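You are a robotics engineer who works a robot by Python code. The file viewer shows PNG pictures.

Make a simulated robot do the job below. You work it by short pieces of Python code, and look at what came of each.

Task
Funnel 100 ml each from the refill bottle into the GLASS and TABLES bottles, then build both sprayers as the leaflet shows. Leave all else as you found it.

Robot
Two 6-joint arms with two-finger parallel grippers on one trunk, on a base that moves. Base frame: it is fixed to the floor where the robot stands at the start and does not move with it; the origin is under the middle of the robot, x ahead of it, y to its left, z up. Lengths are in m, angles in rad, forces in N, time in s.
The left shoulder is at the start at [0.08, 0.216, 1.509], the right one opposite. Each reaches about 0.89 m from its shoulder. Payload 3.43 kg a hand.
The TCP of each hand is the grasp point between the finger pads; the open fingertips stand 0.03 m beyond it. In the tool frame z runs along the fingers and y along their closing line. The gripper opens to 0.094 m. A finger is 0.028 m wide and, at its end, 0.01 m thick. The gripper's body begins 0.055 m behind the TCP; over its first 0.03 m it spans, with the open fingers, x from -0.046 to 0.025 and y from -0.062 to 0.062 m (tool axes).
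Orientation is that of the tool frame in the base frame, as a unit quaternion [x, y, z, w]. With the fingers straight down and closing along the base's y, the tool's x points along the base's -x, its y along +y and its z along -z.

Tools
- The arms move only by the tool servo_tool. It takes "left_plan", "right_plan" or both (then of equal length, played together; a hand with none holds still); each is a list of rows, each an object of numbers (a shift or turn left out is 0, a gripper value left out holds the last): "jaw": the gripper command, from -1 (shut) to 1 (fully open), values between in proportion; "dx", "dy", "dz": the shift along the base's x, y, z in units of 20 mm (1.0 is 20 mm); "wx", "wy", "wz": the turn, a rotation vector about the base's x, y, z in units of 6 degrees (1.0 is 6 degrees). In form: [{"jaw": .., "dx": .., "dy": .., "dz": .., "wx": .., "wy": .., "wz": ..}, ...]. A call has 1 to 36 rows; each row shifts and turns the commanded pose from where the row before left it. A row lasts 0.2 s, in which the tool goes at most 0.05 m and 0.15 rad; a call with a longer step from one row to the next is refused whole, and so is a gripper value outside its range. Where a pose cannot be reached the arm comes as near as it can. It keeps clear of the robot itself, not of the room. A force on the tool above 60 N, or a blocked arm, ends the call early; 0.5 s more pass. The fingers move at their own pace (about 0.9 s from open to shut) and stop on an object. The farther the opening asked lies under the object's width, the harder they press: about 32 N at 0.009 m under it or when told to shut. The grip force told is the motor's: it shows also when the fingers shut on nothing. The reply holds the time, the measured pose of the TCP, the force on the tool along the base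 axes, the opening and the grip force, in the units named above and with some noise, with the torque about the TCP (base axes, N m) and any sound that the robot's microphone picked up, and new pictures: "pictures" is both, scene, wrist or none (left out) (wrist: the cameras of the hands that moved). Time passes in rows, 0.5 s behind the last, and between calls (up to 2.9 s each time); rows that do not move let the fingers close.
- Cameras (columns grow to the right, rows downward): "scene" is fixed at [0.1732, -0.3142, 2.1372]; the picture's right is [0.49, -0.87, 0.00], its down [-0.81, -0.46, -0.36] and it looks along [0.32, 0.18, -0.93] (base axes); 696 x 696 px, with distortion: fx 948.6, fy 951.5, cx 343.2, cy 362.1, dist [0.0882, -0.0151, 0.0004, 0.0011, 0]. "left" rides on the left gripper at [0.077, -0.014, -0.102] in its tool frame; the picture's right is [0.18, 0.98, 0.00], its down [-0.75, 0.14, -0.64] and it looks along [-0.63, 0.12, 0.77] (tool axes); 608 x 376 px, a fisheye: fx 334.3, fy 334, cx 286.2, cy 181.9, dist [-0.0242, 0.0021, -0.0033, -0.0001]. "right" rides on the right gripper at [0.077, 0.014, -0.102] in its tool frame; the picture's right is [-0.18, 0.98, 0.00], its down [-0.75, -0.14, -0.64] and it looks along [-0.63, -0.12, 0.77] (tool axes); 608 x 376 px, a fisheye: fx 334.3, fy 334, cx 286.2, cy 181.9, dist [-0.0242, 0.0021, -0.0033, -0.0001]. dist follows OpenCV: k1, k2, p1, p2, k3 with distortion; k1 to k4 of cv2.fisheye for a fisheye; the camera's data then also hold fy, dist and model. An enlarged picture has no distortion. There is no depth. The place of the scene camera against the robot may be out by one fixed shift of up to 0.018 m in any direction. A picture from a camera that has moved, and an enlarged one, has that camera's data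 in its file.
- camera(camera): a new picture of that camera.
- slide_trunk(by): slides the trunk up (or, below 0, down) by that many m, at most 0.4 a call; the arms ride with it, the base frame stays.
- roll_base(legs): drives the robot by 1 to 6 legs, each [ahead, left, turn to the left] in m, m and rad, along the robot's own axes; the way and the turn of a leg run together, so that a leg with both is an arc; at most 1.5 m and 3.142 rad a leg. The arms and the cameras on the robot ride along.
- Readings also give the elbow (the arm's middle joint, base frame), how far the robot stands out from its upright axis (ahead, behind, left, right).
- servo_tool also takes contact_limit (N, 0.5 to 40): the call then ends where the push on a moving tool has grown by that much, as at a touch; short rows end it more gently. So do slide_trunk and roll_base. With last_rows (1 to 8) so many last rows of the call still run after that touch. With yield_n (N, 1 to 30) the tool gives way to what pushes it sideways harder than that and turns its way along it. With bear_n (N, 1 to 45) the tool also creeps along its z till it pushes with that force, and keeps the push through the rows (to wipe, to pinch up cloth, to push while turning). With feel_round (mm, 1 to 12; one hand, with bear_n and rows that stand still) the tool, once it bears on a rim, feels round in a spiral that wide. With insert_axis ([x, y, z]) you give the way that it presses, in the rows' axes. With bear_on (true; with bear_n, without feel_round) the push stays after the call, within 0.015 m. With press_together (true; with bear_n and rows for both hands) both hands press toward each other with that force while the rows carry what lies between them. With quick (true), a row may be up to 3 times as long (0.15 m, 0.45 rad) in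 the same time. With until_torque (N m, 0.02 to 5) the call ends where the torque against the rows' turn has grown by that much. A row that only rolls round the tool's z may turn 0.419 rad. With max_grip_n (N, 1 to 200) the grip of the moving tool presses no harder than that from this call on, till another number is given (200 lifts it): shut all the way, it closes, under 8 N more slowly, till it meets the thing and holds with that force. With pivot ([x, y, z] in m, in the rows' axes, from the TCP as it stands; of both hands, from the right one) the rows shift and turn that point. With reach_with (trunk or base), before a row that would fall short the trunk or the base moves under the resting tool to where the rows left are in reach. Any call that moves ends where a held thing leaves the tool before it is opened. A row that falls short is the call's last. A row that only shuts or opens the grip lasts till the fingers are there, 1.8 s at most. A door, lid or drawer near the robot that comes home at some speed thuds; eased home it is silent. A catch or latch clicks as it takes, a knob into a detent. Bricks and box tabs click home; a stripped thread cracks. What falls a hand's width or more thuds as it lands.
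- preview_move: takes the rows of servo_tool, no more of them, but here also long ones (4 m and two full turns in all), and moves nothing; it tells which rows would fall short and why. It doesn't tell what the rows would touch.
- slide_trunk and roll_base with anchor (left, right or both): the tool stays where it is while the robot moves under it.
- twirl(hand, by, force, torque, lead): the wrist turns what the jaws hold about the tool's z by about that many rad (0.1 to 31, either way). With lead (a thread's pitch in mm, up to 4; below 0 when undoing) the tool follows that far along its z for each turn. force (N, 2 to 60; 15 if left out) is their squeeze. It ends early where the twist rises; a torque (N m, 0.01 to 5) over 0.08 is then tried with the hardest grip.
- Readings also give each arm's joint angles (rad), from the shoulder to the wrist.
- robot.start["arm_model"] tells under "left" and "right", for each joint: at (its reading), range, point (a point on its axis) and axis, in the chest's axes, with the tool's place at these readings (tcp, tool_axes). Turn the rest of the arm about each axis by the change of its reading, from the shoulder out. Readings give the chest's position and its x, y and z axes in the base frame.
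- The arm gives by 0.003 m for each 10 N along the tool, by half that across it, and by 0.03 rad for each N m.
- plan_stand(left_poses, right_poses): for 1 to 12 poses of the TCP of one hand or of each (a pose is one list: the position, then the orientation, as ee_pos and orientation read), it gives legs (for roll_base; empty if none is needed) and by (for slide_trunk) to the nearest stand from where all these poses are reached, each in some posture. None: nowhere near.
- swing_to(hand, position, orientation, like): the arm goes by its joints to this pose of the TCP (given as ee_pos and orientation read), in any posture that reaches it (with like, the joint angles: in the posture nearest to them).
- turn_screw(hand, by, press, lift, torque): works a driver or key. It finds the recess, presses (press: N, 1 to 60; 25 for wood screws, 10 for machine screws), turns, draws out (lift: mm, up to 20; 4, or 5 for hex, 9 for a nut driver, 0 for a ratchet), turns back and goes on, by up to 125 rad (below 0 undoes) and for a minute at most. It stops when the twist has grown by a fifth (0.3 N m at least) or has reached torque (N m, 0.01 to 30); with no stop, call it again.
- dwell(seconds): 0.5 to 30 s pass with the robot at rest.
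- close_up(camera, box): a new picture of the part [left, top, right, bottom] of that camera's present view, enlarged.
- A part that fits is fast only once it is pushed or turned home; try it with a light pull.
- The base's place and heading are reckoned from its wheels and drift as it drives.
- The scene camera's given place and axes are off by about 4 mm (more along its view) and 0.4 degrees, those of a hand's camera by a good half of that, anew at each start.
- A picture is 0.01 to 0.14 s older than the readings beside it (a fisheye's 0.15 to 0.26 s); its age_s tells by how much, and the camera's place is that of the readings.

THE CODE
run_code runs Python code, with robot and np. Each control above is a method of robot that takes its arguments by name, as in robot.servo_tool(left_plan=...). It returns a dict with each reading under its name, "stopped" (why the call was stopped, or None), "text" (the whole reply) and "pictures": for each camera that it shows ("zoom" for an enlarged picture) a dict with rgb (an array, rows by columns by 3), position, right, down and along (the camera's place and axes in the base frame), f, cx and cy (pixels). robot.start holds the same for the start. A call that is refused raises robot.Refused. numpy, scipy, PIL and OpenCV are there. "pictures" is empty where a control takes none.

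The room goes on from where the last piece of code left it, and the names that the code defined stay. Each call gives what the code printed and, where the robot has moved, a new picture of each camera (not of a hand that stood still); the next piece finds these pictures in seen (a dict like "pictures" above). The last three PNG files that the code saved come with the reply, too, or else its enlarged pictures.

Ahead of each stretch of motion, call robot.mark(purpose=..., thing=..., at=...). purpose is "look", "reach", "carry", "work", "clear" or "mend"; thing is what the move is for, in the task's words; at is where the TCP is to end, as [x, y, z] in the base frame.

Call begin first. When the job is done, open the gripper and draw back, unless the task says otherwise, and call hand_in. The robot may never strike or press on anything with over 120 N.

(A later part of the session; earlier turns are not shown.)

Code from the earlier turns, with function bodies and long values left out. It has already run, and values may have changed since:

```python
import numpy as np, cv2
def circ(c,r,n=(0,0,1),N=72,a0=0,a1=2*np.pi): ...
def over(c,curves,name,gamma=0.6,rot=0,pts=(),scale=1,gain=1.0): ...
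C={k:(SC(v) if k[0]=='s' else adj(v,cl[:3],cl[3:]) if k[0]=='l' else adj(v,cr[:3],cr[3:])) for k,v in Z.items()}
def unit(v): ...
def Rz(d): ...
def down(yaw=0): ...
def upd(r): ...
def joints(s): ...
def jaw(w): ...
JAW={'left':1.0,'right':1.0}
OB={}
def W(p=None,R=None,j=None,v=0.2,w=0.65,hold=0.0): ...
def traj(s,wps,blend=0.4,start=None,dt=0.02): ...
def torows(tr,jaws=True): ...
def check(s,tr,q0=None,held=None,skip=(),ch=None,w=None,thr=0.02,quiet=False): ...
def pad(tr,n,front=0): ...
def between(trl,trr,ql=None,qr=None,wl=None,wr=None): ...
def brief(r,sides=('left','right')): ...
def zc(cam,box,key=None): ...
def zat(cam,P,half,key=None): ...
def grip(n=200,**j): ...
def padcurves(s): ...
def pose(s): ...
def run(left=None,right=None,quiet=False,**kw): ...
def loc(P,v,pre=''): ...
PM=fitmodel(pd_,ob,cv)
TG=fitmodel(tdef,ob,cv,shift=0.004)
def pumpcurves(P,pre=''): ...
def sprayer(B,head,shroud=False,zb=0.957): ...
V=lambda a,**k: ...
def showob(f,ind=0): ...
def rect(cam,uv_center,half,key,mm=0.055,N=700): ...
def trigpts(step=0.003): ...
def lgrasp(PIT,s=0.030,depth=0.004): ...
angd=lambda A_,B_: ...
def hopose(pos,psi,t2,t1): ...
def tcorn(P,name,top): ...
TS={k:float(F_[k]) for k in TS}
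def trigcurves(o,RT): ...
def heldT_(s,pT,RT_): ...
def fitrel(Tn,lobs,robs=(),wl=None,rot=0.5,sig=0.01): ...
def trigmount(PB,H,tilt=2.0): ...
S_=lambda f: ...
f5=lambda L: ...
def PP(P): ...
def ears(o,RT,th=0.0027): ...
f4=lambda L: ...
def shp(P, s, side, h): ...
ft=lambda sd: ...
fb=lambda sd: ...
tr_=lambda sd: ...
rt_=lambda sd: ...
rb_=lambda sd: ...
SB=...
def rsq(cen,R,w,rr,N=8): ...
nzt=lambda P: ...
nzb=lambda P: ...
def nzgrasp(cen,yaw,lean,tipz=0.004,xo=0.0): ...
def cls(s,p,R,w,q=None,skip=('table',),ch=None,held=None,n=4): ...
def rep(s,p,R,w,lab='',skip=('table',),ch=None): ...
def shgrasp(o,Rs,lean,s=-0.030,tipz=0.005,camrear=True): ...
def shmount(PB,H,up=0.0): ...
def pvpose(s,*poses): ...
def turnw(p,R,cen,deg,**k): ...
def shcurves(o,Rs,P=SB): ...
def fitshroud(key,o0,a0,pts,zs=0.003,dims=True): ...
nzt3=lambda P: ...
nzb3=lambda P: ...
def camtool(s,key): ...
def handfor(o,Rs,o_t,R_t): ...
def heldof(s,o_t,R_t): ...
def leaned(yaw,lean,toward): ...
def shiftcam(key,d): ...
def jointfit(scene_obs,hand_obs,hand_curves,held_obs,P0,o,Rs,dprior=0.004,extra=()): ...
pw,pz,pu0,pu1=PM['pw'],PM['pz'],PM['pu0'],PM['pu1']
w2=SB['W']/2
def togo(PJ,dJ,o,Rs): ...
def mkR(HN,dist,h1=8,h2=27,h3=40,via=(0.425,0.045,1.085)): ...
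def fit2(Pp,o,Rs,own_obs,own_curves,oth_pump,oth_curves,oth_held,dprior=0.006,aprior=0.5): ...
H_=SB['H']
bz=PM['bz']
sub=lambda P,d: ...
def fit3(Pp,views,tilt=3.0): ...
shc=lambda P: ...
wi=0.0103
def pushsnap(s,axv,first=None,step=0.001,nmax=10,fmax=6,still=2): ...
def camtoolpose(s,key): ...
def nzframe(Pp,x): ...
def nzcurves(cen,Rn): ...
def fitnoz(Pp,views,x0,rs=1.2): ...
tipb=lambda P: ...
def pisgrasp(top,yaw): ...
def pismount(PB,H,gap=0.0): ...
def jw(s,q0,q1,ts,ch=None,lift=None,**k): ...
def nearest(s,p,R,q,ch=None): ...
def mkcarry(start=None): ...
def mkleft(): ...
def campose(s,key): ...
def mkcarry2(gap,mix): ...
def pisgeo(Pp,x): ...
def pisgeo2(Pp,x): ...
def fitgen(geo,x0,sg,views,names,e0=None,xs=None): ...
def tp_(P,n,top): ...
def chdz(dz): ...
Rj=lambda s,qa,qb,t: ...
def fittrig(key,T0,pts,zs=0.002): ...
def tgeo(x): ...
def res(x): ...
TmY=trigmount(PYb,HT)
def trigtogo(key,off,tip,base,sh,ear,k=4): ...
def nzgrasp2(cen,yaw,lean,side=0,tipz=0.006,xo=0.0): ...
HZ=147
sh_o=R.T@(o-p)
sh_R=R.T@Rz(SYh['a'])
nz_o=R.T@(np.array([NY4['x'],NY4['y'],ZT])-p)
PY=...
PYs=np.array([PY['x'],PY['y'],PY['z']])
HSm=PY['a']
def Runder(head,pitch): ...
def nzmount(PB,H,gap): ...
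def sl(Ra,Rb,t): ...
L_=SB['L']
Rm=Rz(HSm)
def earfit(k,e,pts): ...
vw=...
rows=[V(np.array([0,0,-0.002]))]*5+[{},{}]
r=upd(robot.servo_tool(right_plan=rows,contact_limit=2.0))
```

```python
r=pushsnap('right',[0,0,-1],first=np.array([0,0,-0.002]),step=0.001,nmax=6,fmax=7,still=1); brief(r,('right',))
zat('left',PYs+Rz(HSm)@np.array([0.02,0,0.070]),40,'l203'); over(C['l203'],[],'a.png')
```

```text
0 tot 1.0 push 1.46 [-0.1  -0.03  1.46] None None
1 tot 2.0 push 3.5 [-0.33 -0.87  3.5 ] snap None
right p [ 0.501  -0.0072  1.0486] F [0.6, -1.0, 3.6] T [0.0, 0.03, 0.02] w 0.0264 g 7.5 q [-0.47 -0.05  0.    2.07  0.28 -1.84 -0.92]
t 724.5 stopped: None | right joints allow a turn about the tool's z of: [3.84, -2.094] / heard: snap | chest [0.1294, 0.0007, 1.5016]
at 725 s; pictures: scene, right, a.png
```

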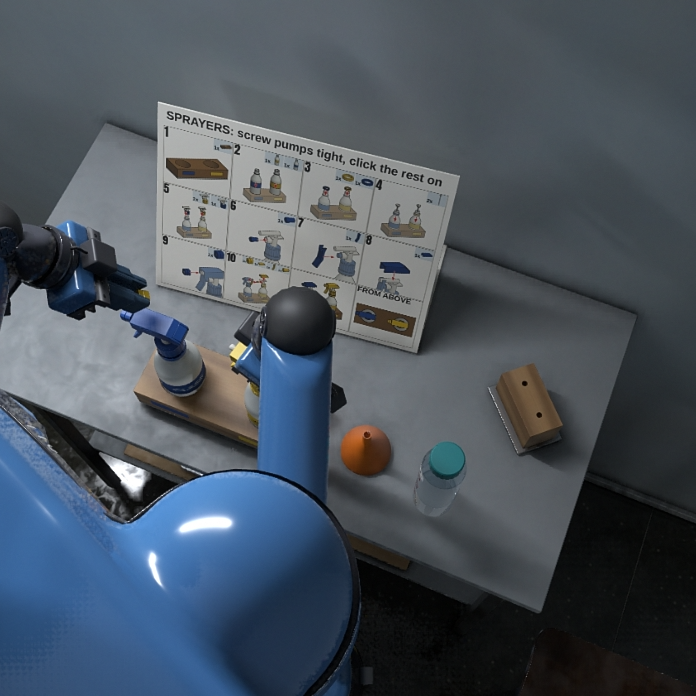

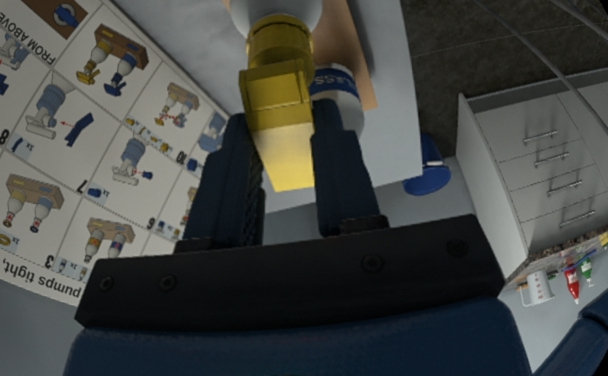

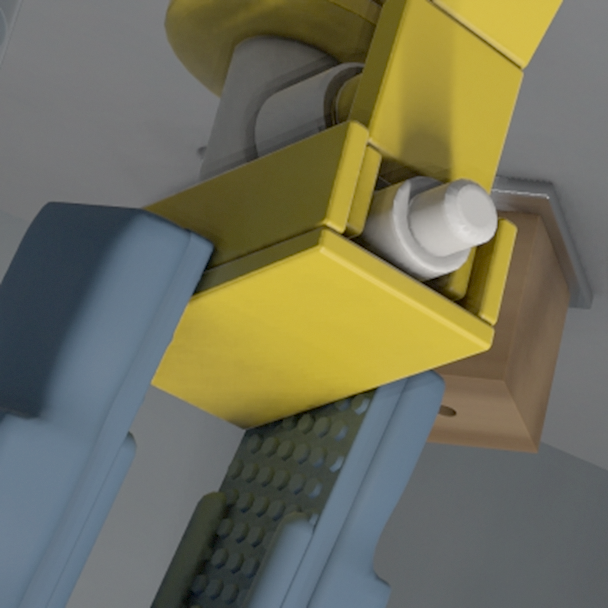

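```python
r=upd(robot.servo_tool(right_plan=[V(np.array([0,0,0.0015])),V(np.array([0,0,0.0012])),{},{},{}])); brief(r,('right',)); print(r.get('right_mean force'),r.get('heard'))
zat('left',PYs+Rz(HSm)@np.array([0.02,0,0.070]),40,'l204'); over(C['l204'],[],'a.png')
```

```text
right p [ 0.5021 -0.0081  1.0488] F [-0.4, 0.4, -1.6] T [-0.02, 0.0, 0.01] w 0.0264 g 6.9 q [-0.47 -0.05  0.    2.07  0.28 -1.84 -0.92]
t 725.6 stopped: None | right joints allow a turn about the tool's z of: [3.84, -2.094] | chest [0.1298, 0.0009, 1.5016]
[0.09, 0.08, -1.48] None
at 726 s; pictures: scene, a.png
```

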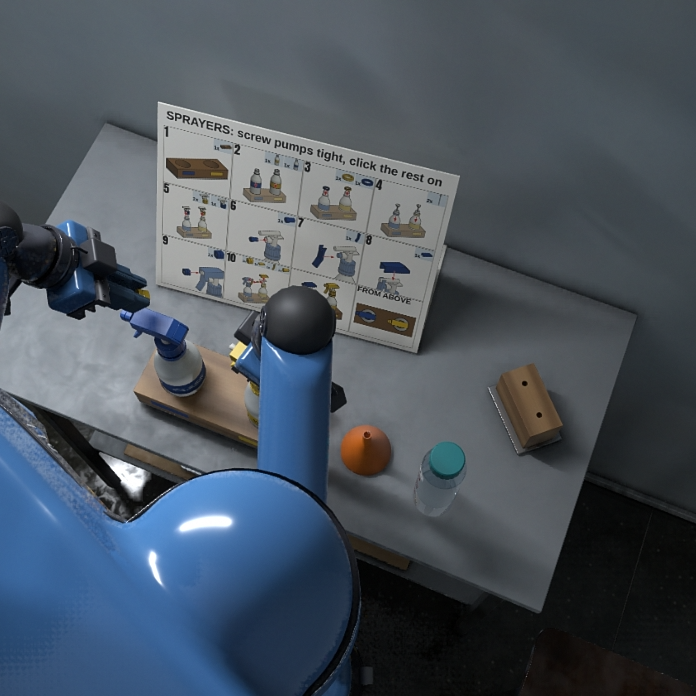

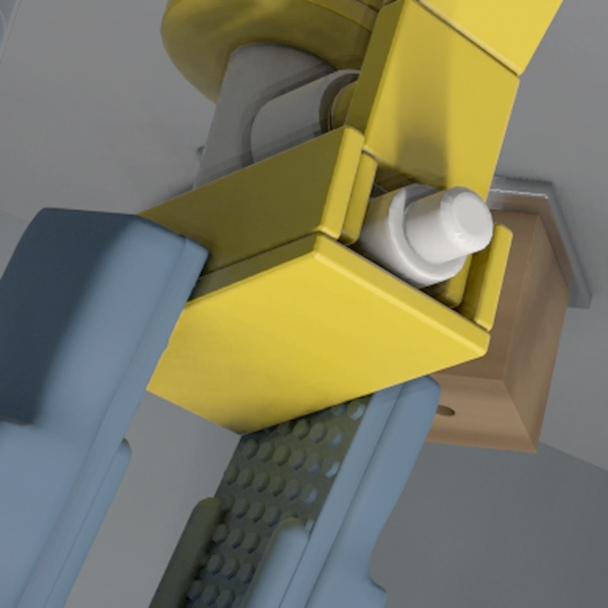

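```python
vw={'l204':([([PM['b2'],0,bz],(467,217))],[(shc,[(393,208),(387,233),(398,263),(424,283),(450,278)])],
            [([0,w2,0],(345,125)),([0,wi,0],(363,132)),([0,-wi,0],(498,223)),([0,-w2,0],(514,228)),([0,w2,H_],(313,254)),([0,-w2,H_],(485,356))])}
x=fit3(PY,vw,tilt=0.5)
o,Rs=heldof('right',sh_o,sh_R); PBr=o-Rs@np.array([0.0386,0,0.0503])-[0,0,0.0008]; Hr=np.degrees(np.arctan2(Rs[1,0],Rs[0,0])); print(PBr,Hr)
Rc=down(Hr); print(Rc)
Pc=PBr-Rc@np.array([-0.004,0,0.0345]); print(Pc)
OB['yspray']=sprayer(PBr,Hr,True)
pr,Rr=pose('right')
JAW['right']=jaw(0.054)
trr=traj('right',[W(Pc+[0,0,0.022],sl(Rr,Rc,0.7),v=0.08),W(Pc,Rc,v=0.05,hold=0.4)],start=(pr-[0,0,0.001],Rr))
q=check('right',trr,w=0.054,thr=0.03); print(len(trr))
```

```text
shroud off its seat (u,v,z) [1.2 1.1 2.4] sd [4.3 2.8 2.7] pitch,yaw [0.1 0.2] [0.5 0.7] cams [ 1.   2.1 -3.3]
[[0, 4, -4, 0, 2, 2, -1, 2, -3, 2, 1, -1, -4, -1, 1, -1, 2, 0, 0]]
[ 0.4983 -0.0007  0.9628] 85.05610085304089
[[-0.0862 -0.9963  0.    ]
 [-0.9963  0.0862  0.    ]
 [-0.      0.     -1.    ]]
[ 0.4979 -0.0047  0.9973]
right rows 9 ikerr 0.0000@9 margin 0.12 max dq 0.08 q_end [-0.62  0.02  0.    1.86  0.   -1.88 -0.86]
   near: [('fing', 'yspray', np.float64(7.5), 5), ('fing', 'tables', np.float64(10.5), 5), ('body', 'yspray', np.float64(24.3), 7)]
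10
at 726 s; pictures: none, as the robot has not moved
```

```python
robot.mark(purpose='clear',thing='yellow shroud',at=list(map(float,pr-[0,0,0.001])))
r=upd(robot.servo_tool(right_plan=[V(np.array([0,0,-0.0012]))])); 
r=grip(n=200,right=jaw(0.054)); print(r.get('heard'))
robot.mark(purpose='reach',thing='yellow sprayer collar',at=list(map(float,Pc)))
trr=traj('right',[W(Pc+[0,0,0.022],sl(Rr,Rc,0.7),v=0.08),W(Pc,Rc,v=0.05,hold=0.4)])
r=run(right=trr); print(r.get('heard'),r['stopped'])
PYr=dict(x=PBr[0],y=PBr[1],z=PBr[2],a=Hr); o,Rs=shmount(PBr,Hr,0.001)
zat('right',PBr+[0,0,0.03],130,'r205'); over(C['r205'],pumpcurves(PYr)+shcurves(o,Rs)+padcurves('right'),'a.png')
zat('left',PYs+[0,0,0.035],70,'l205'); over(C['l205'],pumpcurves(PY)+padcurves('right'),'b.png')
```

```text
right p [ 0.5025 -0.0075  1.0474] F [-0.2, 0.4, 0.0] T [0.0, 0.0, 0.02] w 0.0541 g 0.0 q [-0.47 -0.05  0.    2.07  0.28 -1.84 -0.92]
t 726.8 stopped: None | right joints allow a turn about the tool's z of: [3.84, -2.094] | chest [0.1297, 0.001, 1.5016]
None
right p [ 0.5006 -0.0072  0.9958] F [0.7, 1.0, 0.2] T [-0.02, -0.01, -0.02] w 0.0541 g 0.0 q [-0.62  0.02  0.    1.85 -0.   -1.88 -0.86]
t 728.7 stopped: None | right joints allow a turn about the tool's z of: [3.84, -2.094] | chest [0.1296, 0.0008, 1.5016]
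   right err mm [-1.3 -0.8 -0.5] deg [-0.35 -0.07 -0.21]
None None
at 729 s; pictures: scene, right, a.png, b.png
```

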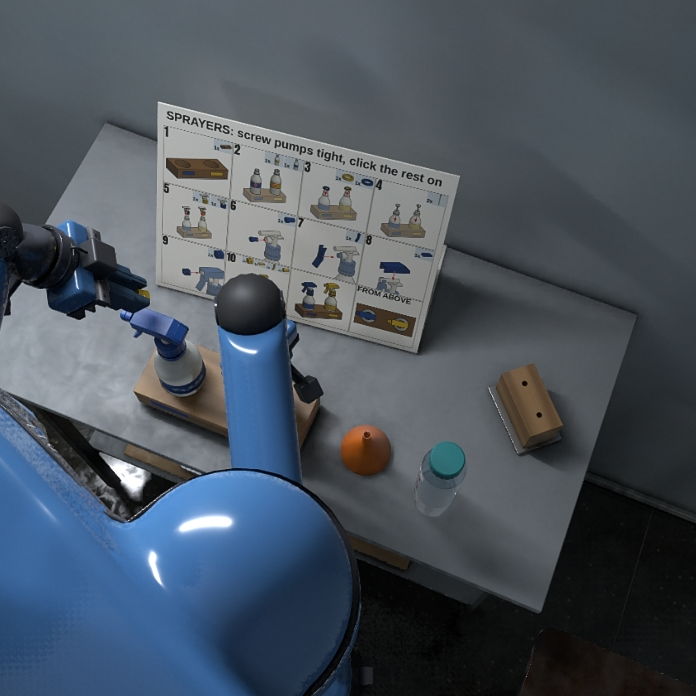

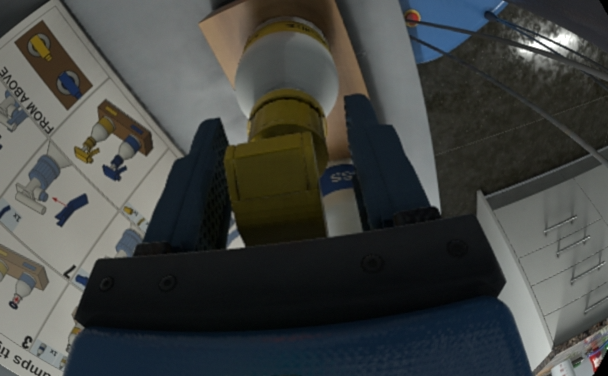

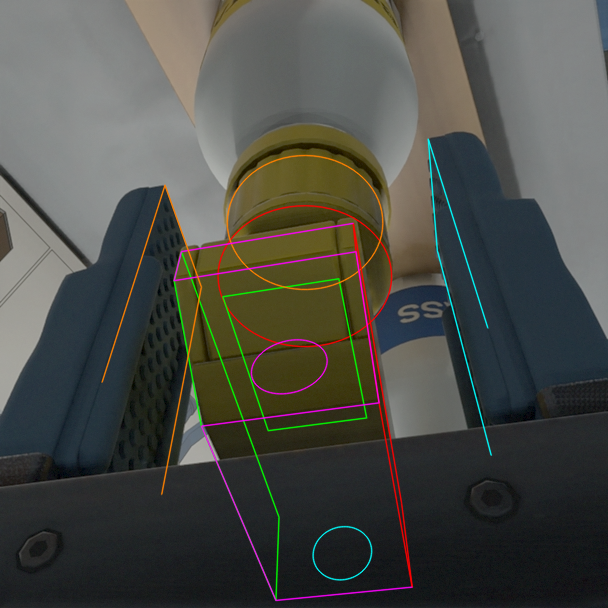

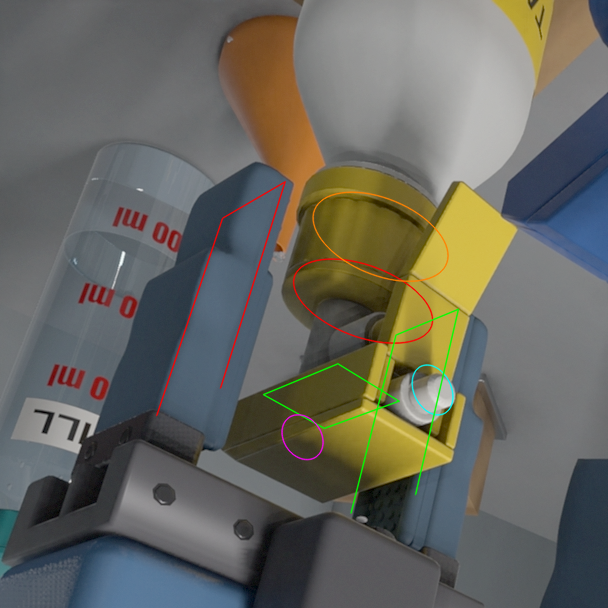

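```python
p,R=pose('right'); print('collar in tool',np.round(R.T@(PBr-p),4))
robot.mark(purpose='reach',thing='yellow sprayer collar',at=list(map(float,p)))
r=upd(robot.servo_tool(right_plan=[{'jaw':-1.0}],max_grip_n=26)); JAW['right']=-1.0; brief(r,('right',)); print(r.get('heard'))
nz_f=unit(np.array([0.3423,-0.02,-0.939]))
ut=unit(np.cross(np.cross(nz_f,[-1,0,0]),nz_f)); nz_R=np.c_[np.cross(ut,nz_f),ut,nz_f]; print(nz_R)
for H in (145,147,149,151):
  for g in (0.001,0.015,0.04):
    p_,R_=nzmount(PYs,H,g); rep('left',p_,R_,0.016,lab=str((H,g)))
```

```text
collar in tool [-0.0051 -0.0012  0.034 ]
right p [ 0.501  -0.0072  0.9962] F [0.3, 0.5, 0.8] T [-0.01, 0.04, -0.02] w 0.0348 g 24.9 q [-0.62  0.02  0.    1.85 -0.   -1.88 -0.86]
t 730.1 stopped: None | right joints allow a turn about the tool's z of: [3.84, -2.094] | chest [0.1297, 0.0009, 1.5016]
None
[[ 0.     -0.9395  0.3424]
 [-0.9998 -0.0073 -0.02  ]
 [ 0.0213 -0.3423 -0.9393]]
(145, 0.001) left [0.439 0.044 1.028] [([-0.65, -0.7, 0.0, 2.06, -0.13, -0.14, 0.14], 0.45)] [('fing/yspray', 15), ('fing/bspray', 49), ('fing/tables', 50), ('body/bspray', 51)]
(145, 0.015) left [0.427 0.052 1.028] [([-0.66, -0.74, 0.0, 2.07, -0.21, -0.12, 0.23], 0.41)] [('fing/yspray', 27), ('fing/bspray', 49), ('body/bspray', 61), ('fing/tables', 62)]
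(145, 0.04) left [0.407 0.067 1.028] [([-0.68, -0.8, 0.0, 2.09, -0.61, -0.08, 0.64], 0.35), ([-0.68, -0.8, 0.0, 2.09, 2.54, 0.08, -2.52], 0.32)] [('fing/yspray', 51), ('fing/bspray', 55), ('fing/glass', 76), ('body/bspray', 79)]
(147, 0.001) left [0.437 0.042 1.028] [([-0.75, -0.7, 0.0, 2.06, -0.78, -0.2, 0.83], 0.45), ([-0.75, -0.7, 0.0, 2.06, 2.37, 0.2, -2.32], 0.45)] [('fing/yspray', 16), ('fing/tables', 50), ('fing/bspray', 52), ('body/bspray', 55)]
(147, 0.015) left [0.426 0.05  1.028] [([-0.78, -0.74, 0.0, 2.07, -0.95, -0.21, 1.01], 0.42), ([-0.78, -0.74, 0.0, 2.07, 2.19, 0.2, -2.13], 0.42)] [('fing/yspray', 28), ('fing/bspray', 52), ('fing/tables', 61), ('body/bspray', 65)]
(147, 0.04) left [0.405 0.063 1.028] [([-0.86, -0.8, 0.0, 2.09, -1.27, -0.26, 1.36], 0.35), ([-0.86, -0.8, 0.0, 2.09, 1.87, 0.25, -1.78], 0.35)] [('fing/yspray', 52), ('fing/bspray', 58), ('fing/glass', 79), ('body/bspray', 84)]
(149, 0.001) left [0.436 0.04  1.028] [([-0.84, -0.69, 0.0, 2.06, -1.04, -0.3, 1.12], 0.46), ([-0.84, -0.69, 0.0, 2.06, 2.1, 0.3, -2.02], 0.46)] [('fing/yspray', 17), ('fing/tables', 50), ('fing/bspray', 54), ('body/bspray', 59)]
(149, 0.015) left [0.424 0.047 1.028] [([-0.89, -0.73, 0.0, 2.07, -1.16, -0.33, 1.26], 0.42), ([-0.89, -0.73, 0.0, 2.07, 1.98, 0.33, -1.88], 0.42)] [('fing/yspray', 30), ('fing/bspray', 55), ('fing/tables', 61), ('body/bspray', 70)]
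(149, 0.04) left [0.402 0.06  1.028] [([-1.02, -0.79, 0.0, 2.08, -1.33, -0.44, 1.49], 0.36), ([-1.02, -0.79, 0.0, 2.08, 1.81, 0.44, -1.66], 0.36)] [('fing/yspray', 53), ('fing/bspray', 61), ('fing/glass', 82), ('fing/tables', 84)]
(151, 0.001) left [0.435 0.037 1.028] [([-0.93, -0.68, 0.0, 2.06, -1.15, -0.41, 1.27], 0.47), ([-0.93, -0.68, 0.0, 2.06, 1.99, 0.41, -1.88], 0.47)] [('fing/yspray', 18), ('fing/tables', 50), ('fing/bspray', 57), ('body/bspray', 63)]
(151, 0.015) left [0.422 0.044 1.028] [([-0.99, -0.72, 0.0, 2.07, -1.23, -0.46, 1.37], 0.43), ([-0.99, -0.72, 0.0, 2.07, 1.91, 0.46, -1.77], 0.43)] [('fing/yspray', 31), ('fing/bspray', 59), ('fing/tables', 61), ('body/bspray', 74)]
(151, 0.04) left [0.4   0.056 1.028] [([-1.16, -0.77, 0.0, 2.08, 1.81, 0.6, -1.6], 0.38), ([-1.16, -0.77, 0.0, 2.08, -1.34, -0.61, 1.54], 0.38)] [('fing/yspray', 55), ('fing/bspray', 64), ('fing/tables', 84), ('fing/glass', 85)]
at 730 s; pictures: scene, right
```

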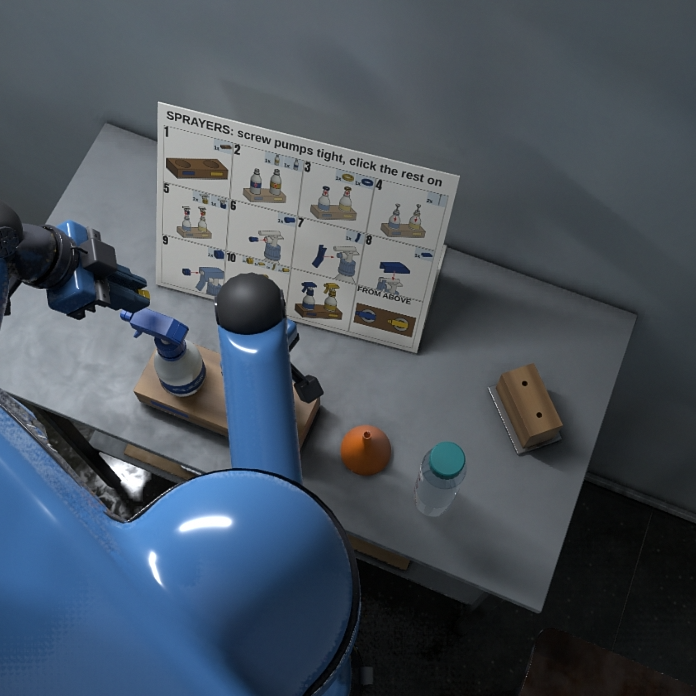

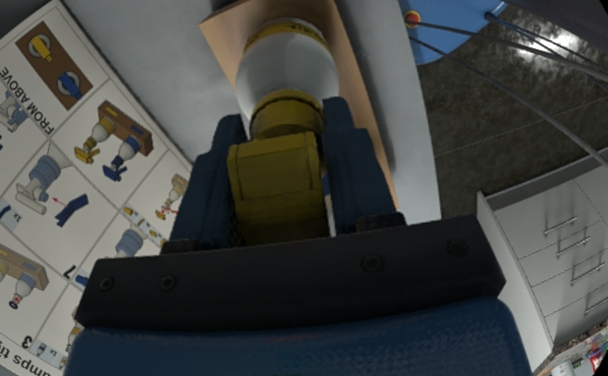

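```python
p,R=pose('right'); cen=p+R@np.array([-0.0045,0,0.034]); Hnow=np.degrees(np.arctan2(-R[1,0],-R[0,0])); print(cen,Hnow)
dA=HZ-HSm
trr=traj('right',[turnw(p,R,cen,dA*k/4,w=0.6) for k in (1,2,3)]+[turnw(p,R,cen,dA,w=0.6,hold=0.4)])
OB['yspray']=sprayer(PYs,HZ,True)
q=check('right',trr,w=0.035,skip=('yspray','tables'),thr=0.05)
Pn,Rn_=nzmount(PYs,HZ,0.022); ql=joints('left'); qn=nearest('left',Pn,Rn_,np.array([-0.8,-0.75,0,2.07,-1.0,-0.22,1.1])); print(qn)
nzp=np.array([nz_o+nz_R@np.array([a,b,0]) for a in (-0.008,0.008) for b in (-0.008,0.008)])
wl=jw('left',ql,qn,[0.2,0.4,0.6,0.8,0.9],v=0.2,w=0.6)+[W(Pn,Rn_,v=0.1,w=0.6,hold=0.4)]
trl=traj('left',wl); ql_=check('left',trl,w=0.016,held=nzp,thr=0.05)
for t,qq in list(zip(trl,ql_)): print(np.round(t[0],3),np.round(qq,2))
between(trl,trr,wl=0.016,wr=0.035)
```

```text
[ 0.4973 -0.0011  0.9632] 84.85096388292864
right rows 14 ikerr 0.0000@8 margin 0.12 max dq 0.11 q_end [-0.62  0.03  0.    1.85 -0.01 -1.88 -1.94]
   near: []
[-0.795  -0.7537  0.      2.0764 -1.0474 -0.2131  1.1133]
left rows 18 ikerr 0.0000@4 margin 0.12 max dq 0.18 q_end [-0.79 -0.75  0.    2.08 -1.05 -0.21  1.11]
   near: [('fing', 'bspray', np.float64(-8.5), 10), ('held', 'yspray', np.float64(6.0), 15), ('fing', 'yspray', np.float64(7.0), 14), ('held', 'bspray', np.float64(10.1), 3), ('fing', 'glass', np.float64(32.5), 9), ('body', 'bspray', np.float64(36.2), 9), ('held', 'glass', np.float64(42.8), 10)]
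[0.479 0.172 1.102] [ 0.15 -0.33  0.    2.45  0.45 -1.79 -0.82]
[0.48  0.172 1.099] [ 0.14 -0.35  0.    2.44  0.42 -1.76 -0.8 ]
[0.483 0.174 1.089] [ 0.1  -0.37  0.    2.43  0.36 -1.67 -0.72]
[0.487 0.176 1.076] [ 0.04 -0.4   0.    2.41  0.27 -1.57 -0.6 ]
[0.492 0.177 1.064] [-0.02 -0.43  0.    2.39  0.17 -1.47 -0.47]
[0.495 0.178 1.054] [-0.09 -0.46  0.    2.36  0.07 -1.35 -0.33]
[0.499 0.178 1.045] [-0.17 -0.49  0.    2.33 -0.06 -1.22 -0.17]
[0.501 0.175 1.04 ] [-0.25 -0.53  0.    2.3  -0.18 -1.08 -0.  ]
[0.502 0.166 1.038] [-0.34 -0.57  0.    2.26 -0.32 -0.93  0.17]
[0.499 0.153 1.037] [-0.43 -0.61  0.    2.23 -0.45 -0.8   0.35]
[0.491 0.135 1.038] [-0.51 -0.64  0.    2.2  -0.56 -0.66  0.5 ]
[0.481 0.115 1.038] [-0.59 -0.67  0.    2.16 -0.69 -0.54  0.66]
[0.467 0.095 1.037] [-0.66 -0.7   0.    2.13 -0.81 -0.43  0.82]
[0.451 0.079 1.035] [-0.71 -0.72  0.    2.11 -0.89 -0.35  0.92]
[0.436 0.066 1.032] [-0.75 -0.74  0.    2.1  -0.95 -0.28  1.  ]
[0.424 0.057 1.029] [-0.78 -0.75  0.    2.08 -1.02 -0.23  1.08]
[0.42  0.053 1.028] [-0.79 -0.75  0.    2.08 -1.05 -0.21  1.11]
[0.42  0.053 1.028] [-0.79 -0.75  0.    2.08 -1.05 -0.21  1.11]
[0.42  0.053 1.028] [-0.79 -0.75  0.    2.08 -1.05 -0.21  1.11]
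   between arms (np.float64(0.02), 13, 'fing', 'body')
at 730 s; pictures: none, as the robot has not moved
```

```python
pl,Rl=pose('left')
for name,Rf in (('slerp',lambda t:sl(Rl,Rn_,t)),('joint',lambda t:Rj('left',ql,qn,t))):
    wl=[W(np.array([0.44,0.15,1.088]),Rf(0.25),v=0.15,w=0.5),W(np.array([0.41,0.11,1.058]),Rf(0.55),v=0.15,w=0.5),W(np.array([0.408,0.075,1.036]),Rf(0.85),v=0.1,w=0.4),W(Pn,Rn_,v=0.06,w=0.3,hold=0.4)]
    trl=traj('left',wl); ql_=check('left',trl,w=0.016,held=nzp,thr=0.05)
    for t,qq in list(zip(trl,ql_)): print(np.round(t[0],3),np.round(qq,2))
    between(trl,trr,wl=0.016,wr=0.035)
```

```text
left rows 14 ikerr 0.0000@0 margin 0.09 max dq 0.66 q_end [-0.79 -0.75  0.    2.08 -1.05 -0.21  1.11]
   near: [('held', 'yspray', np.float64(7.8), 12), ('fing', 'yspray', np.float64(13.0), 13), ('held', 'bspray', np.float64(25.8), 3), ('fing', 'bspray', np.float64(28.7), 3)]
[0.479 0.172 1.102] [ 0.15 -0.33  0.    2.45  0.45 -1.79 -0.82]
[0.474 0.169 1.1  ] [ 0.15 -0.37  0.    2.46  0.46 -1.75 -0.83]
[0.46  0.161 1.095] [ 0.16 -0.46  0.    2.47  0.49 -1.63 -0.85]
[0.443 0.149 1.087] [ 0.16 -0.58  0.    2.48  0.54 -1.45 -0.89]
[0.428 0.134 1.076] [ 0.12 -0.69  0.    2.45  0.6  -1.25 -0.92]
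[0.417 0.119 1.065] [ 0.03 -0.77  0.    2.4   0.64 -1.02 -0.93]
[0.411 0.105 1.055] [-0.11 -0.82  0.    2.34  0.67 -0.79 -0.89]
[0.409 0.093 1.047] [-0.27 -0.83  0.    2.28  0.64 -0.57 -0.79]
[0.409 0.081 1.04 ] [-0.46 -0.83  0.    2.22  0.48 -0.36 -0.55]
[0.411 0.071 1.035] [-0.62 -0.81  0.    2.16  0.03 -0.22 -0.03]
[0.415 0.061 1.031] [-0.72 -0.78  0.    2.12 -0.59 -0.19  0.63]
[0.419 0.055 1.029] [-0.78 -0.76  0.    2.09 -0.96 -0.2   1.02]
[0.42  0.053 1.028] [-0.79 -0.75  0.    2.08 -1.05 -0.21  1.11]
[0.42  0.053 1.028] [-0.79 -0.75  0.    2.08 -1.05 -0.21  1.11]
[0.42  0.053 1.028] [-0.79 -0.75  0.    2.08 -1.05 -0.21  1.11]
   between arms (np.float64(0.0286), 14, 'fing', 'body')
left rows 23 ikerr 0.0000@3 margin 0.03 max dq 0.30 q_end [-0.79 -0.75  0.    2.08 -1.05 -0.21  1.11]
   near: [('held', 'yspray', np.float64(7.8), 21), ('fing', 'yspray', np.float64(13.0), 21), ('held', 'bspray', np.float64(24.9), 6), ('fing', 'bspray', np.float64(32.8), 5)]
[0.479 0.172 1.102] [ 0.15 -0.33  0.    2.45  0.45 -1.79 -0.82]
[0.476 0.17  1.101] [ 0.14 -0.35  0.    2.46  0.43 -1.76 -0.8 ]
[0.47  0.167 1.099] [ 0.08 -0.4   0.    2.48  0.37 -1.69 -0.72]
[0.462 0.162 1.096] [ 0.   -0.46  0.    2.51  0.28 -1.6  -0.59]
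[0.454 0.158 1.093] [-0.1  -0.51  0.    2.53  0.17 -1.52 -0.44]
[0.446 0.153 1.09 ] [-0.23 -0.56  0.    2.54  0.05 -1.46 -0.26]
[0.438 0.146 1.085] [-0.38 -0.61  0.    2.53 -0.09 -1.37 -0.05]
[0.43  0.136 1.078] [-0.57 -0.66  0.    2.5  -0.27 -1.28  0.21]
[0.422 0.126 1.07 ] [-0.8  -0.68  0.    2.46 -0.48 -1.25  0.51]
[0.415 0.116 1.062] [-1.01 -0.68  0.    2.4  -0.67 -1.3   0.79]
[0.41  0.107 1.057] [-1.14 -0.68  0.    2.35 -0.79 -1.32  0.96]
[0.409 0.101 1.052] [-1.2  -0.7   0.    2.31 -0.85 -1.26  1.05]
[0.409 0.094 1.048] [-1.24 -0.72  0.    2.28 -0.92 -1.19  1.13]
[0.409 0.088 1.044] [-1.27 -0.73  0.    2.23 -1.   -1.12  1.21]
[0.408 0.081 1.04 ] [-1.3  -0.73  0.    2.19 -1.08 -1.06  1.31]
[0.409 0.075 1.037] [-1.29 -0.74  0.    2.15 -1.15 -0.98  1.37]
[0.41  0.071 1.034] [-1.24 -0.75  0.    2.13 -1.19 -0.86  1.39]
[0.413 0.066 1.033] [-1.14 -0.76  0.    2.12 -1.2  -0.71  1.37]
[0.415 0.062 1.031] [-1.03 -0.76  0.    2.11 -1.2  -0.55  1.34]
[0.417 0.058 1.03 ] [-0.92 -0.76  0.    2.09 -1.17 -0.38  1.27]
[0.419 0.055 1.029] [-0.83 -0.76  0.    2.08 -1.1  -0.25  1.17]
[0.42  0.053 1.028] [-0.79 -0.75  0.    2.08 -1.05 -0.21  1.11]
[0.42  0.053 1.028] [-0.79 -0.75  0.    2.08 -1.05 -0.21  1.11]
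[0.42  0.053 1.028] [-0.79 -0.75  0.    2.08 -1.05 -0.21  1.11]
   between arms (np.float64(0.0286), 23, 'fing', 'body')
at 730 s; pictures: none, as the robot has not moved
```

```python
Rf=lambda t:sl(sl(Rl,Rn_,t),Rj('left',ql,qn,t),0.3)
wl=[W(np.array([0.44,0.15,1.088]),Rf(0.25),v=0.13,w=0.45),W(np.array([0.41,0.11,1.058]),Rf(0.55),v=0.11,w=0.4),W(np.array([0.408,0.075,1.036]),Rf(0.85),v=0.08,w=0.3),W(Pn,Rn_,v=0.05,w=0.25,hold=0.4)]
trl=traj('left',wl); ql_=check('left',trl,w=0.016,held=nzp,thr=0.05)
for t,qq in list(zip(trl,ql_)): print(np.round(t[0],3),np.round(qq,2))
between(trl,trr,wl=0.016,wr=0.035)
n=max(len(trl),len(trr))-1
print(robot.preview_move(left_plan=torows(pad(trl,n)),right_plan=torows(pad(trr,n)))['text'][:600])
```

```text
left rows 17 ikerr 0.0000@0 margin 0.06 max dq 0.28 q_end [-0.79 -0.75  0.    2.08 -1.05 -0.21  1.11]
   near: [('held', 'yspray', np.float64(7.8), 15), ('fing', 'yspray', np.float64(13.0), 15), ('held', 'bspray', np.float64(25.0), 4), ('fing', 'bspray', np.float64(29.3), 4)]
[0.479 0.172 1.102] [ 0.15 -0.33  0.    2.45  0.45 -1.79 -0.82]
[0.474 0.169 1.1  ] [ 0.14 -0.36  0.    2.46  0.44 -1.75 -0.81]
[0.463 0.163 1.096] [ 0.12 -0.45  0.    2.48  0.43 -1.63 -0.78]
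[0.448 0.154 1.09 ] [ 0.07 -0.56  0.    2.51  0.4  -1.46 -0.72]
[0.436 0.143 1.083] [-0.01 -0.66  0.    2.5   0.37 -1.27 -0.66]
[0.426 0.132 1.074] [-0.12 -0.74  0.    2.47  0.33 -1.06 -0.57]
[0.418 0.12  1.066] [-0.29 -0.8   0.    2.43  0.22 -0.85 -0.39]
[0.412 0.11  1.058] [-0.46 -0.83  0.    2.39  0.04 -0.68 -0.13]
[0.409 0.101 1.052] [-0.58 -0.84  0.    2.34 -0.12 -0.57  0.08]
[0.409 0.093 1.047] [-0.66 -0.84  0.    2.29 -0.27 -0.49  0.27]
[0.409 0.085 1.042] [-0.75 -0.83  0.    2.25 -0.5  -0.42  0.53]
[0.409 0.077 1.038] [-0.82 -0.82  0.    2.2  -0.75 -0.39  0.81]
[0.411 0.069 1.034] [-0.84 -0.8   0.    2.15 -0.89 -0.34  0.96]
[0.416 0.061 1.031] [-0.82 -0.78  0.    2.11 -0.95 -0.28  1.02]
[0.419 0.055 1.029] [-0.8  -0.76  0.    2.09 -1.02 -0.23  1.08]
[0.42  0.053 1.028] [-0.79 -0.75  0.    2.08 -1.05 -0.21  1.11]
[0.42  0.053 1.028] [-0.79 -0.75  0.    2.08 -1.05 -0.21  1.11]
[0.42  0.053 1.028] [-0.79 -0.75  0.    2.08 -1.05 -0.21  1.11]
   between arms (np.float64(0.0286), 17, 'fing', 'body')
every row is in reach
at 730 s; pictures: scene
```

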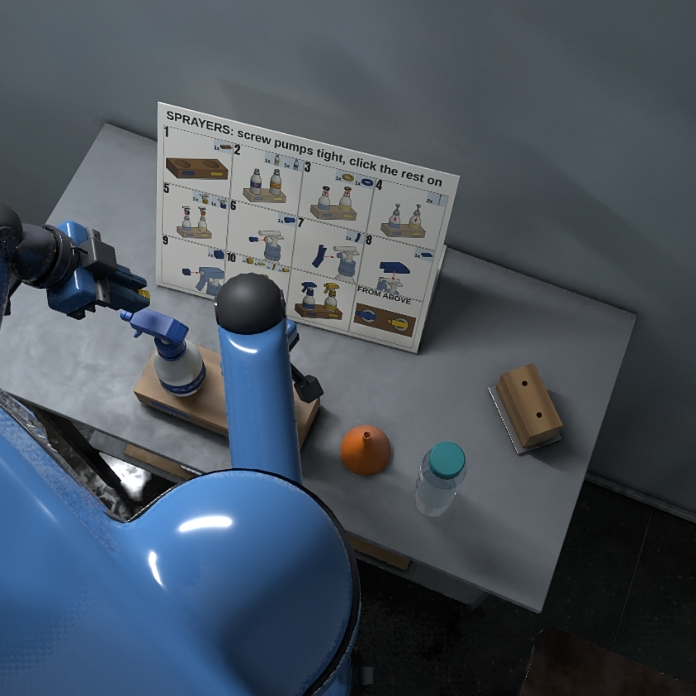

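```python
robot.mark(purpose='carry',thing='yellow nozzle',at=list(map(float,Pn)))
r=run(left=trl,right=trr); print(r.get('heard'),r['stopped'])
PZ=dict(x=PYs[0],y=PYs[1],z=PYs[2],a=HZ); o,Rs=shmount(PYs,HZ,0.001)
p,R=pose('left'); cenN=p+R@nz_o
zat('left',loc(PZ,[0.047,0,0.055]),55,'l206'); over(C['l206'],pumpcurves(PZ)+shcurves(o,Rs)+nzcurves(cenN,R@nz_R),'a.png'); over(C['l206'],[],'b.png')
zat('scene',loc(PZ,[0.047,0,0.055]),58,'s206'); over(C['s206'],pumpcurves(PZ)+shcurves(o,Rs)+nzcurves(cenN,R@nz_R),'c.png')
```

```text
left p [0.4203 0.055  1.0304] F [-0.7, 0.1, 0.2] T [-0.02, 0.01, 0.03] w 0.0159 g 3.8 q [-0.78 -0.77  0.    2.08 -1.01 -0.2   1.08]
right p [ 0.5062 -0.0056  0.9968] F [-1.3, -0.3, 0.6] T [-0.08, 0.09, 0.02] w 0.0347 g 24.6 q [-0.62  0.04  0.    1.84 -0.01 -1.88 -1.94]
t 733.6 stopped: None | left joints allow a turn about the tool's z of: [4.189, -1.92] / right joints allow a turn about the tool's z of: [4.887, -1.047] | chest [0.1294, 0.0009, 1.5016]
   left err mm [-1.8  2.7  0.3] deg [-0.03  0.1  -0.17]
   right err mm [ 0.5 -1.5  0.4] deg [-0.14  0.22  0.24]
None None
at 734 s; pictures: scene, right, left, a.png, b.png, c.png
```

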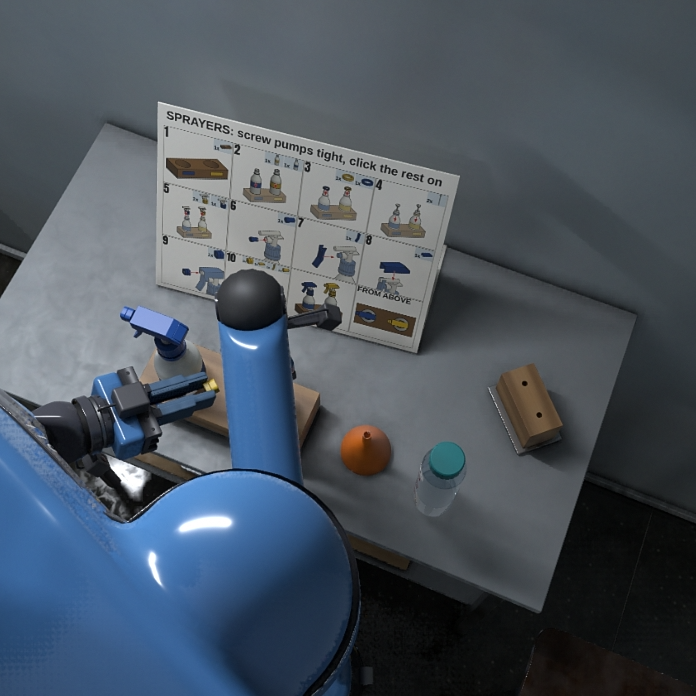

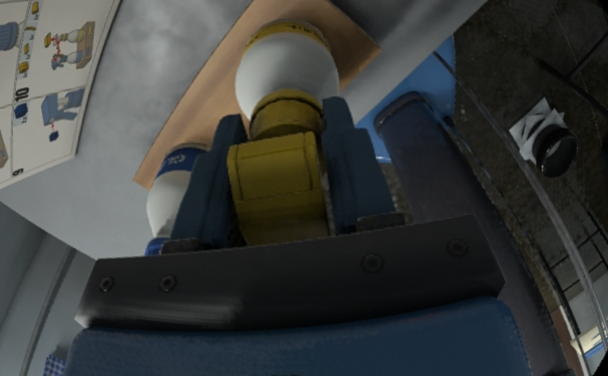

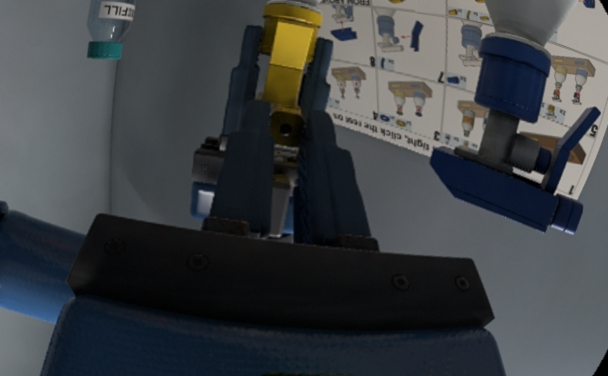

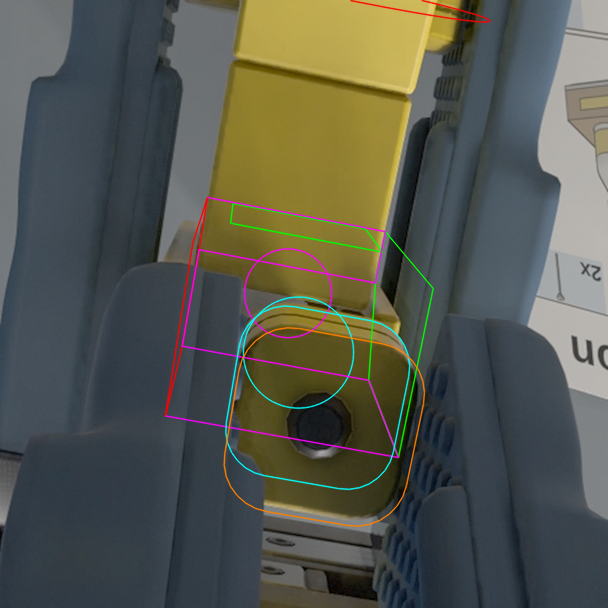

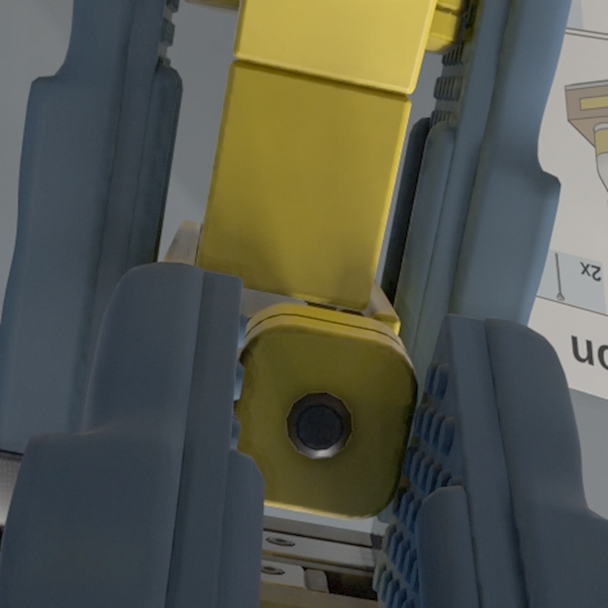

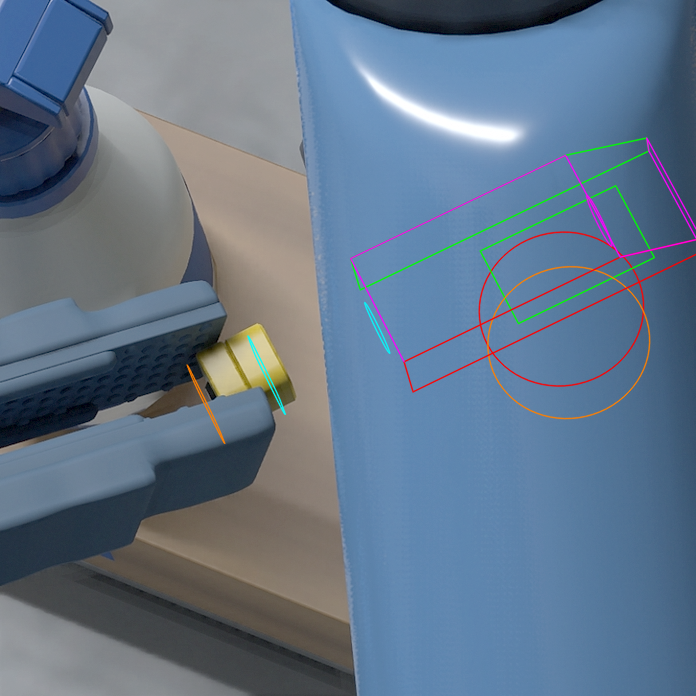

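```python
zc('left',[235,0,345,110],'l207'); over(C['l207'],[],'a.png')
zc('left',[252,85,320,153],'l208'); over(C['l208'],[],'b.png',gamma=0.5)
zc('left',[420,30,608,240],'l209'); over(C['l209'],[],'c.png',gamma=0.45)
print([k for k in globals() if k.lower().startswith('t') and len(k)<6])
```

```text
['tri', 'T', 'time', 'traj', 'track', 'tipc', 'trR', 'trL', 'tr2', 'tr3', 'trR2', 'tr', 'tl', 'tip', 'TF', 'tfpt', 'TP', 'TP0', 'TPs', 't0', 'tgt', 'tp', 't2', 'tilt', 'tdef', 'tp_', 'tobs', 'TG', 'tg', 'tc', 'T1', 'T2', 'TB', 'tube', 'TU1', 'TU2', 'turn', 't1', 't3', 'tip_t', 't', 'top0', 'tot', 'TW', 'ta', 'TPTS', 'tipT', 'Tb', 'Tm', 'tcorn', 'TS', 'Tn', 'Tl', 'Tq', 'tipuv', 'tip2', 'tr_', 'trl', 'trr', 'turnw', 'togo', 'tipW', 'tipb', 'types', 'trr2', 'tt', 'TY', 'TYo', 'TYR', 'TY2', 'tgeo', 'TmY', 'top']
at 734 s; pictures: a.png, b.png, c.png
```

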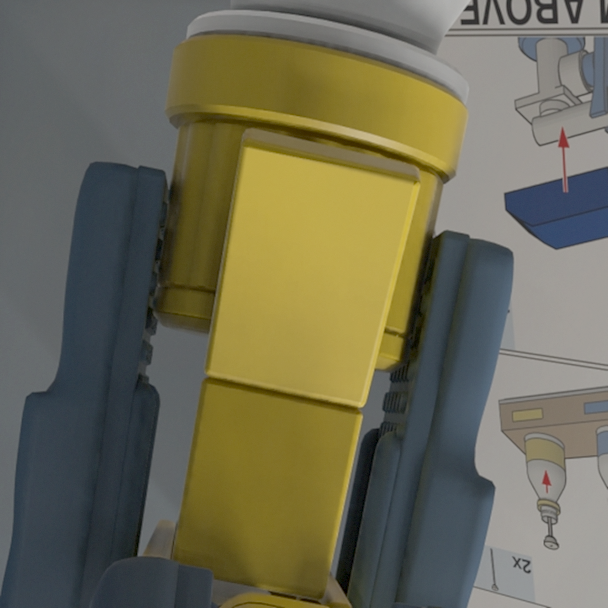

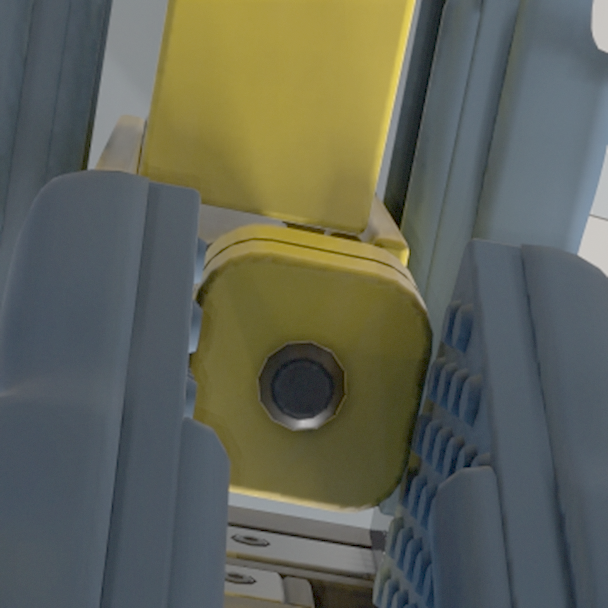

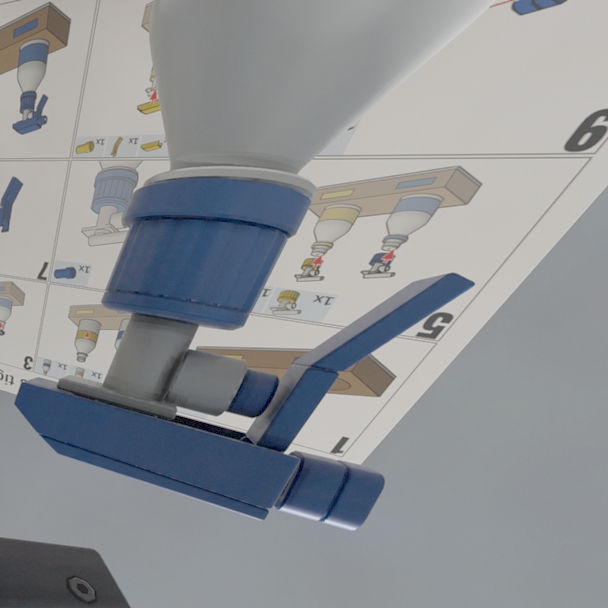

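```python
print(TG if isinstance(TG,dict) else type(TG)); print(TmY, TS if isinstance(TS,dict) else '')
over(C['l198'],[],'a.png'); over(C['s196'],[],'b.png',scale=2)
```

```text
{'x': np.float64(0.6889262477845864), 'y': np.float64(-0.176281442930282), 'z': np.float64(0.8003009953850234), 'a': np.float64(-15.039483455709613), 'bx': np.float64(0.7789260484107808), 'by': np.float64(-0.16911801785336977), 'bz': np.float64(0.8003160393995399), 'ba': np.float64(2.276178266377944), 'W': np.float64(0.01724520038105014), 'e': np.float64(0.004381310455347457), 't': np.float64(0.0024629910574120355), 'l1': np.float64(0.012649317804027818), 'l2': np.float64(0.035001239258439516), 'tu': np.float64(0.009851579345320686), 'tw': np.float64(0.059657452203085444), 'ang': np.float64(24.91799563389772), 'et': np.float64(0.002)}
(array([0.4761, 0.0169, 1.0216]), array([[-0.0279, -0.7981,  0.6018],
       [ 0.021 ,  0.6014,  0.7986],
       [-0.9994,  0.0349,  0.    ]])) {'ang': 23.5140365468666, 't': 0.0024047710635716948, 'l1': 0.011944754796140511, 'l2': 0.034056095151249875, 'l3': 0.026962494880423883, 'e1': 0.005143577059966552, 'e2': 0.003613354803534981, 'W': 0.0186}
at 734 s; pictures: a.png, b.png
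```

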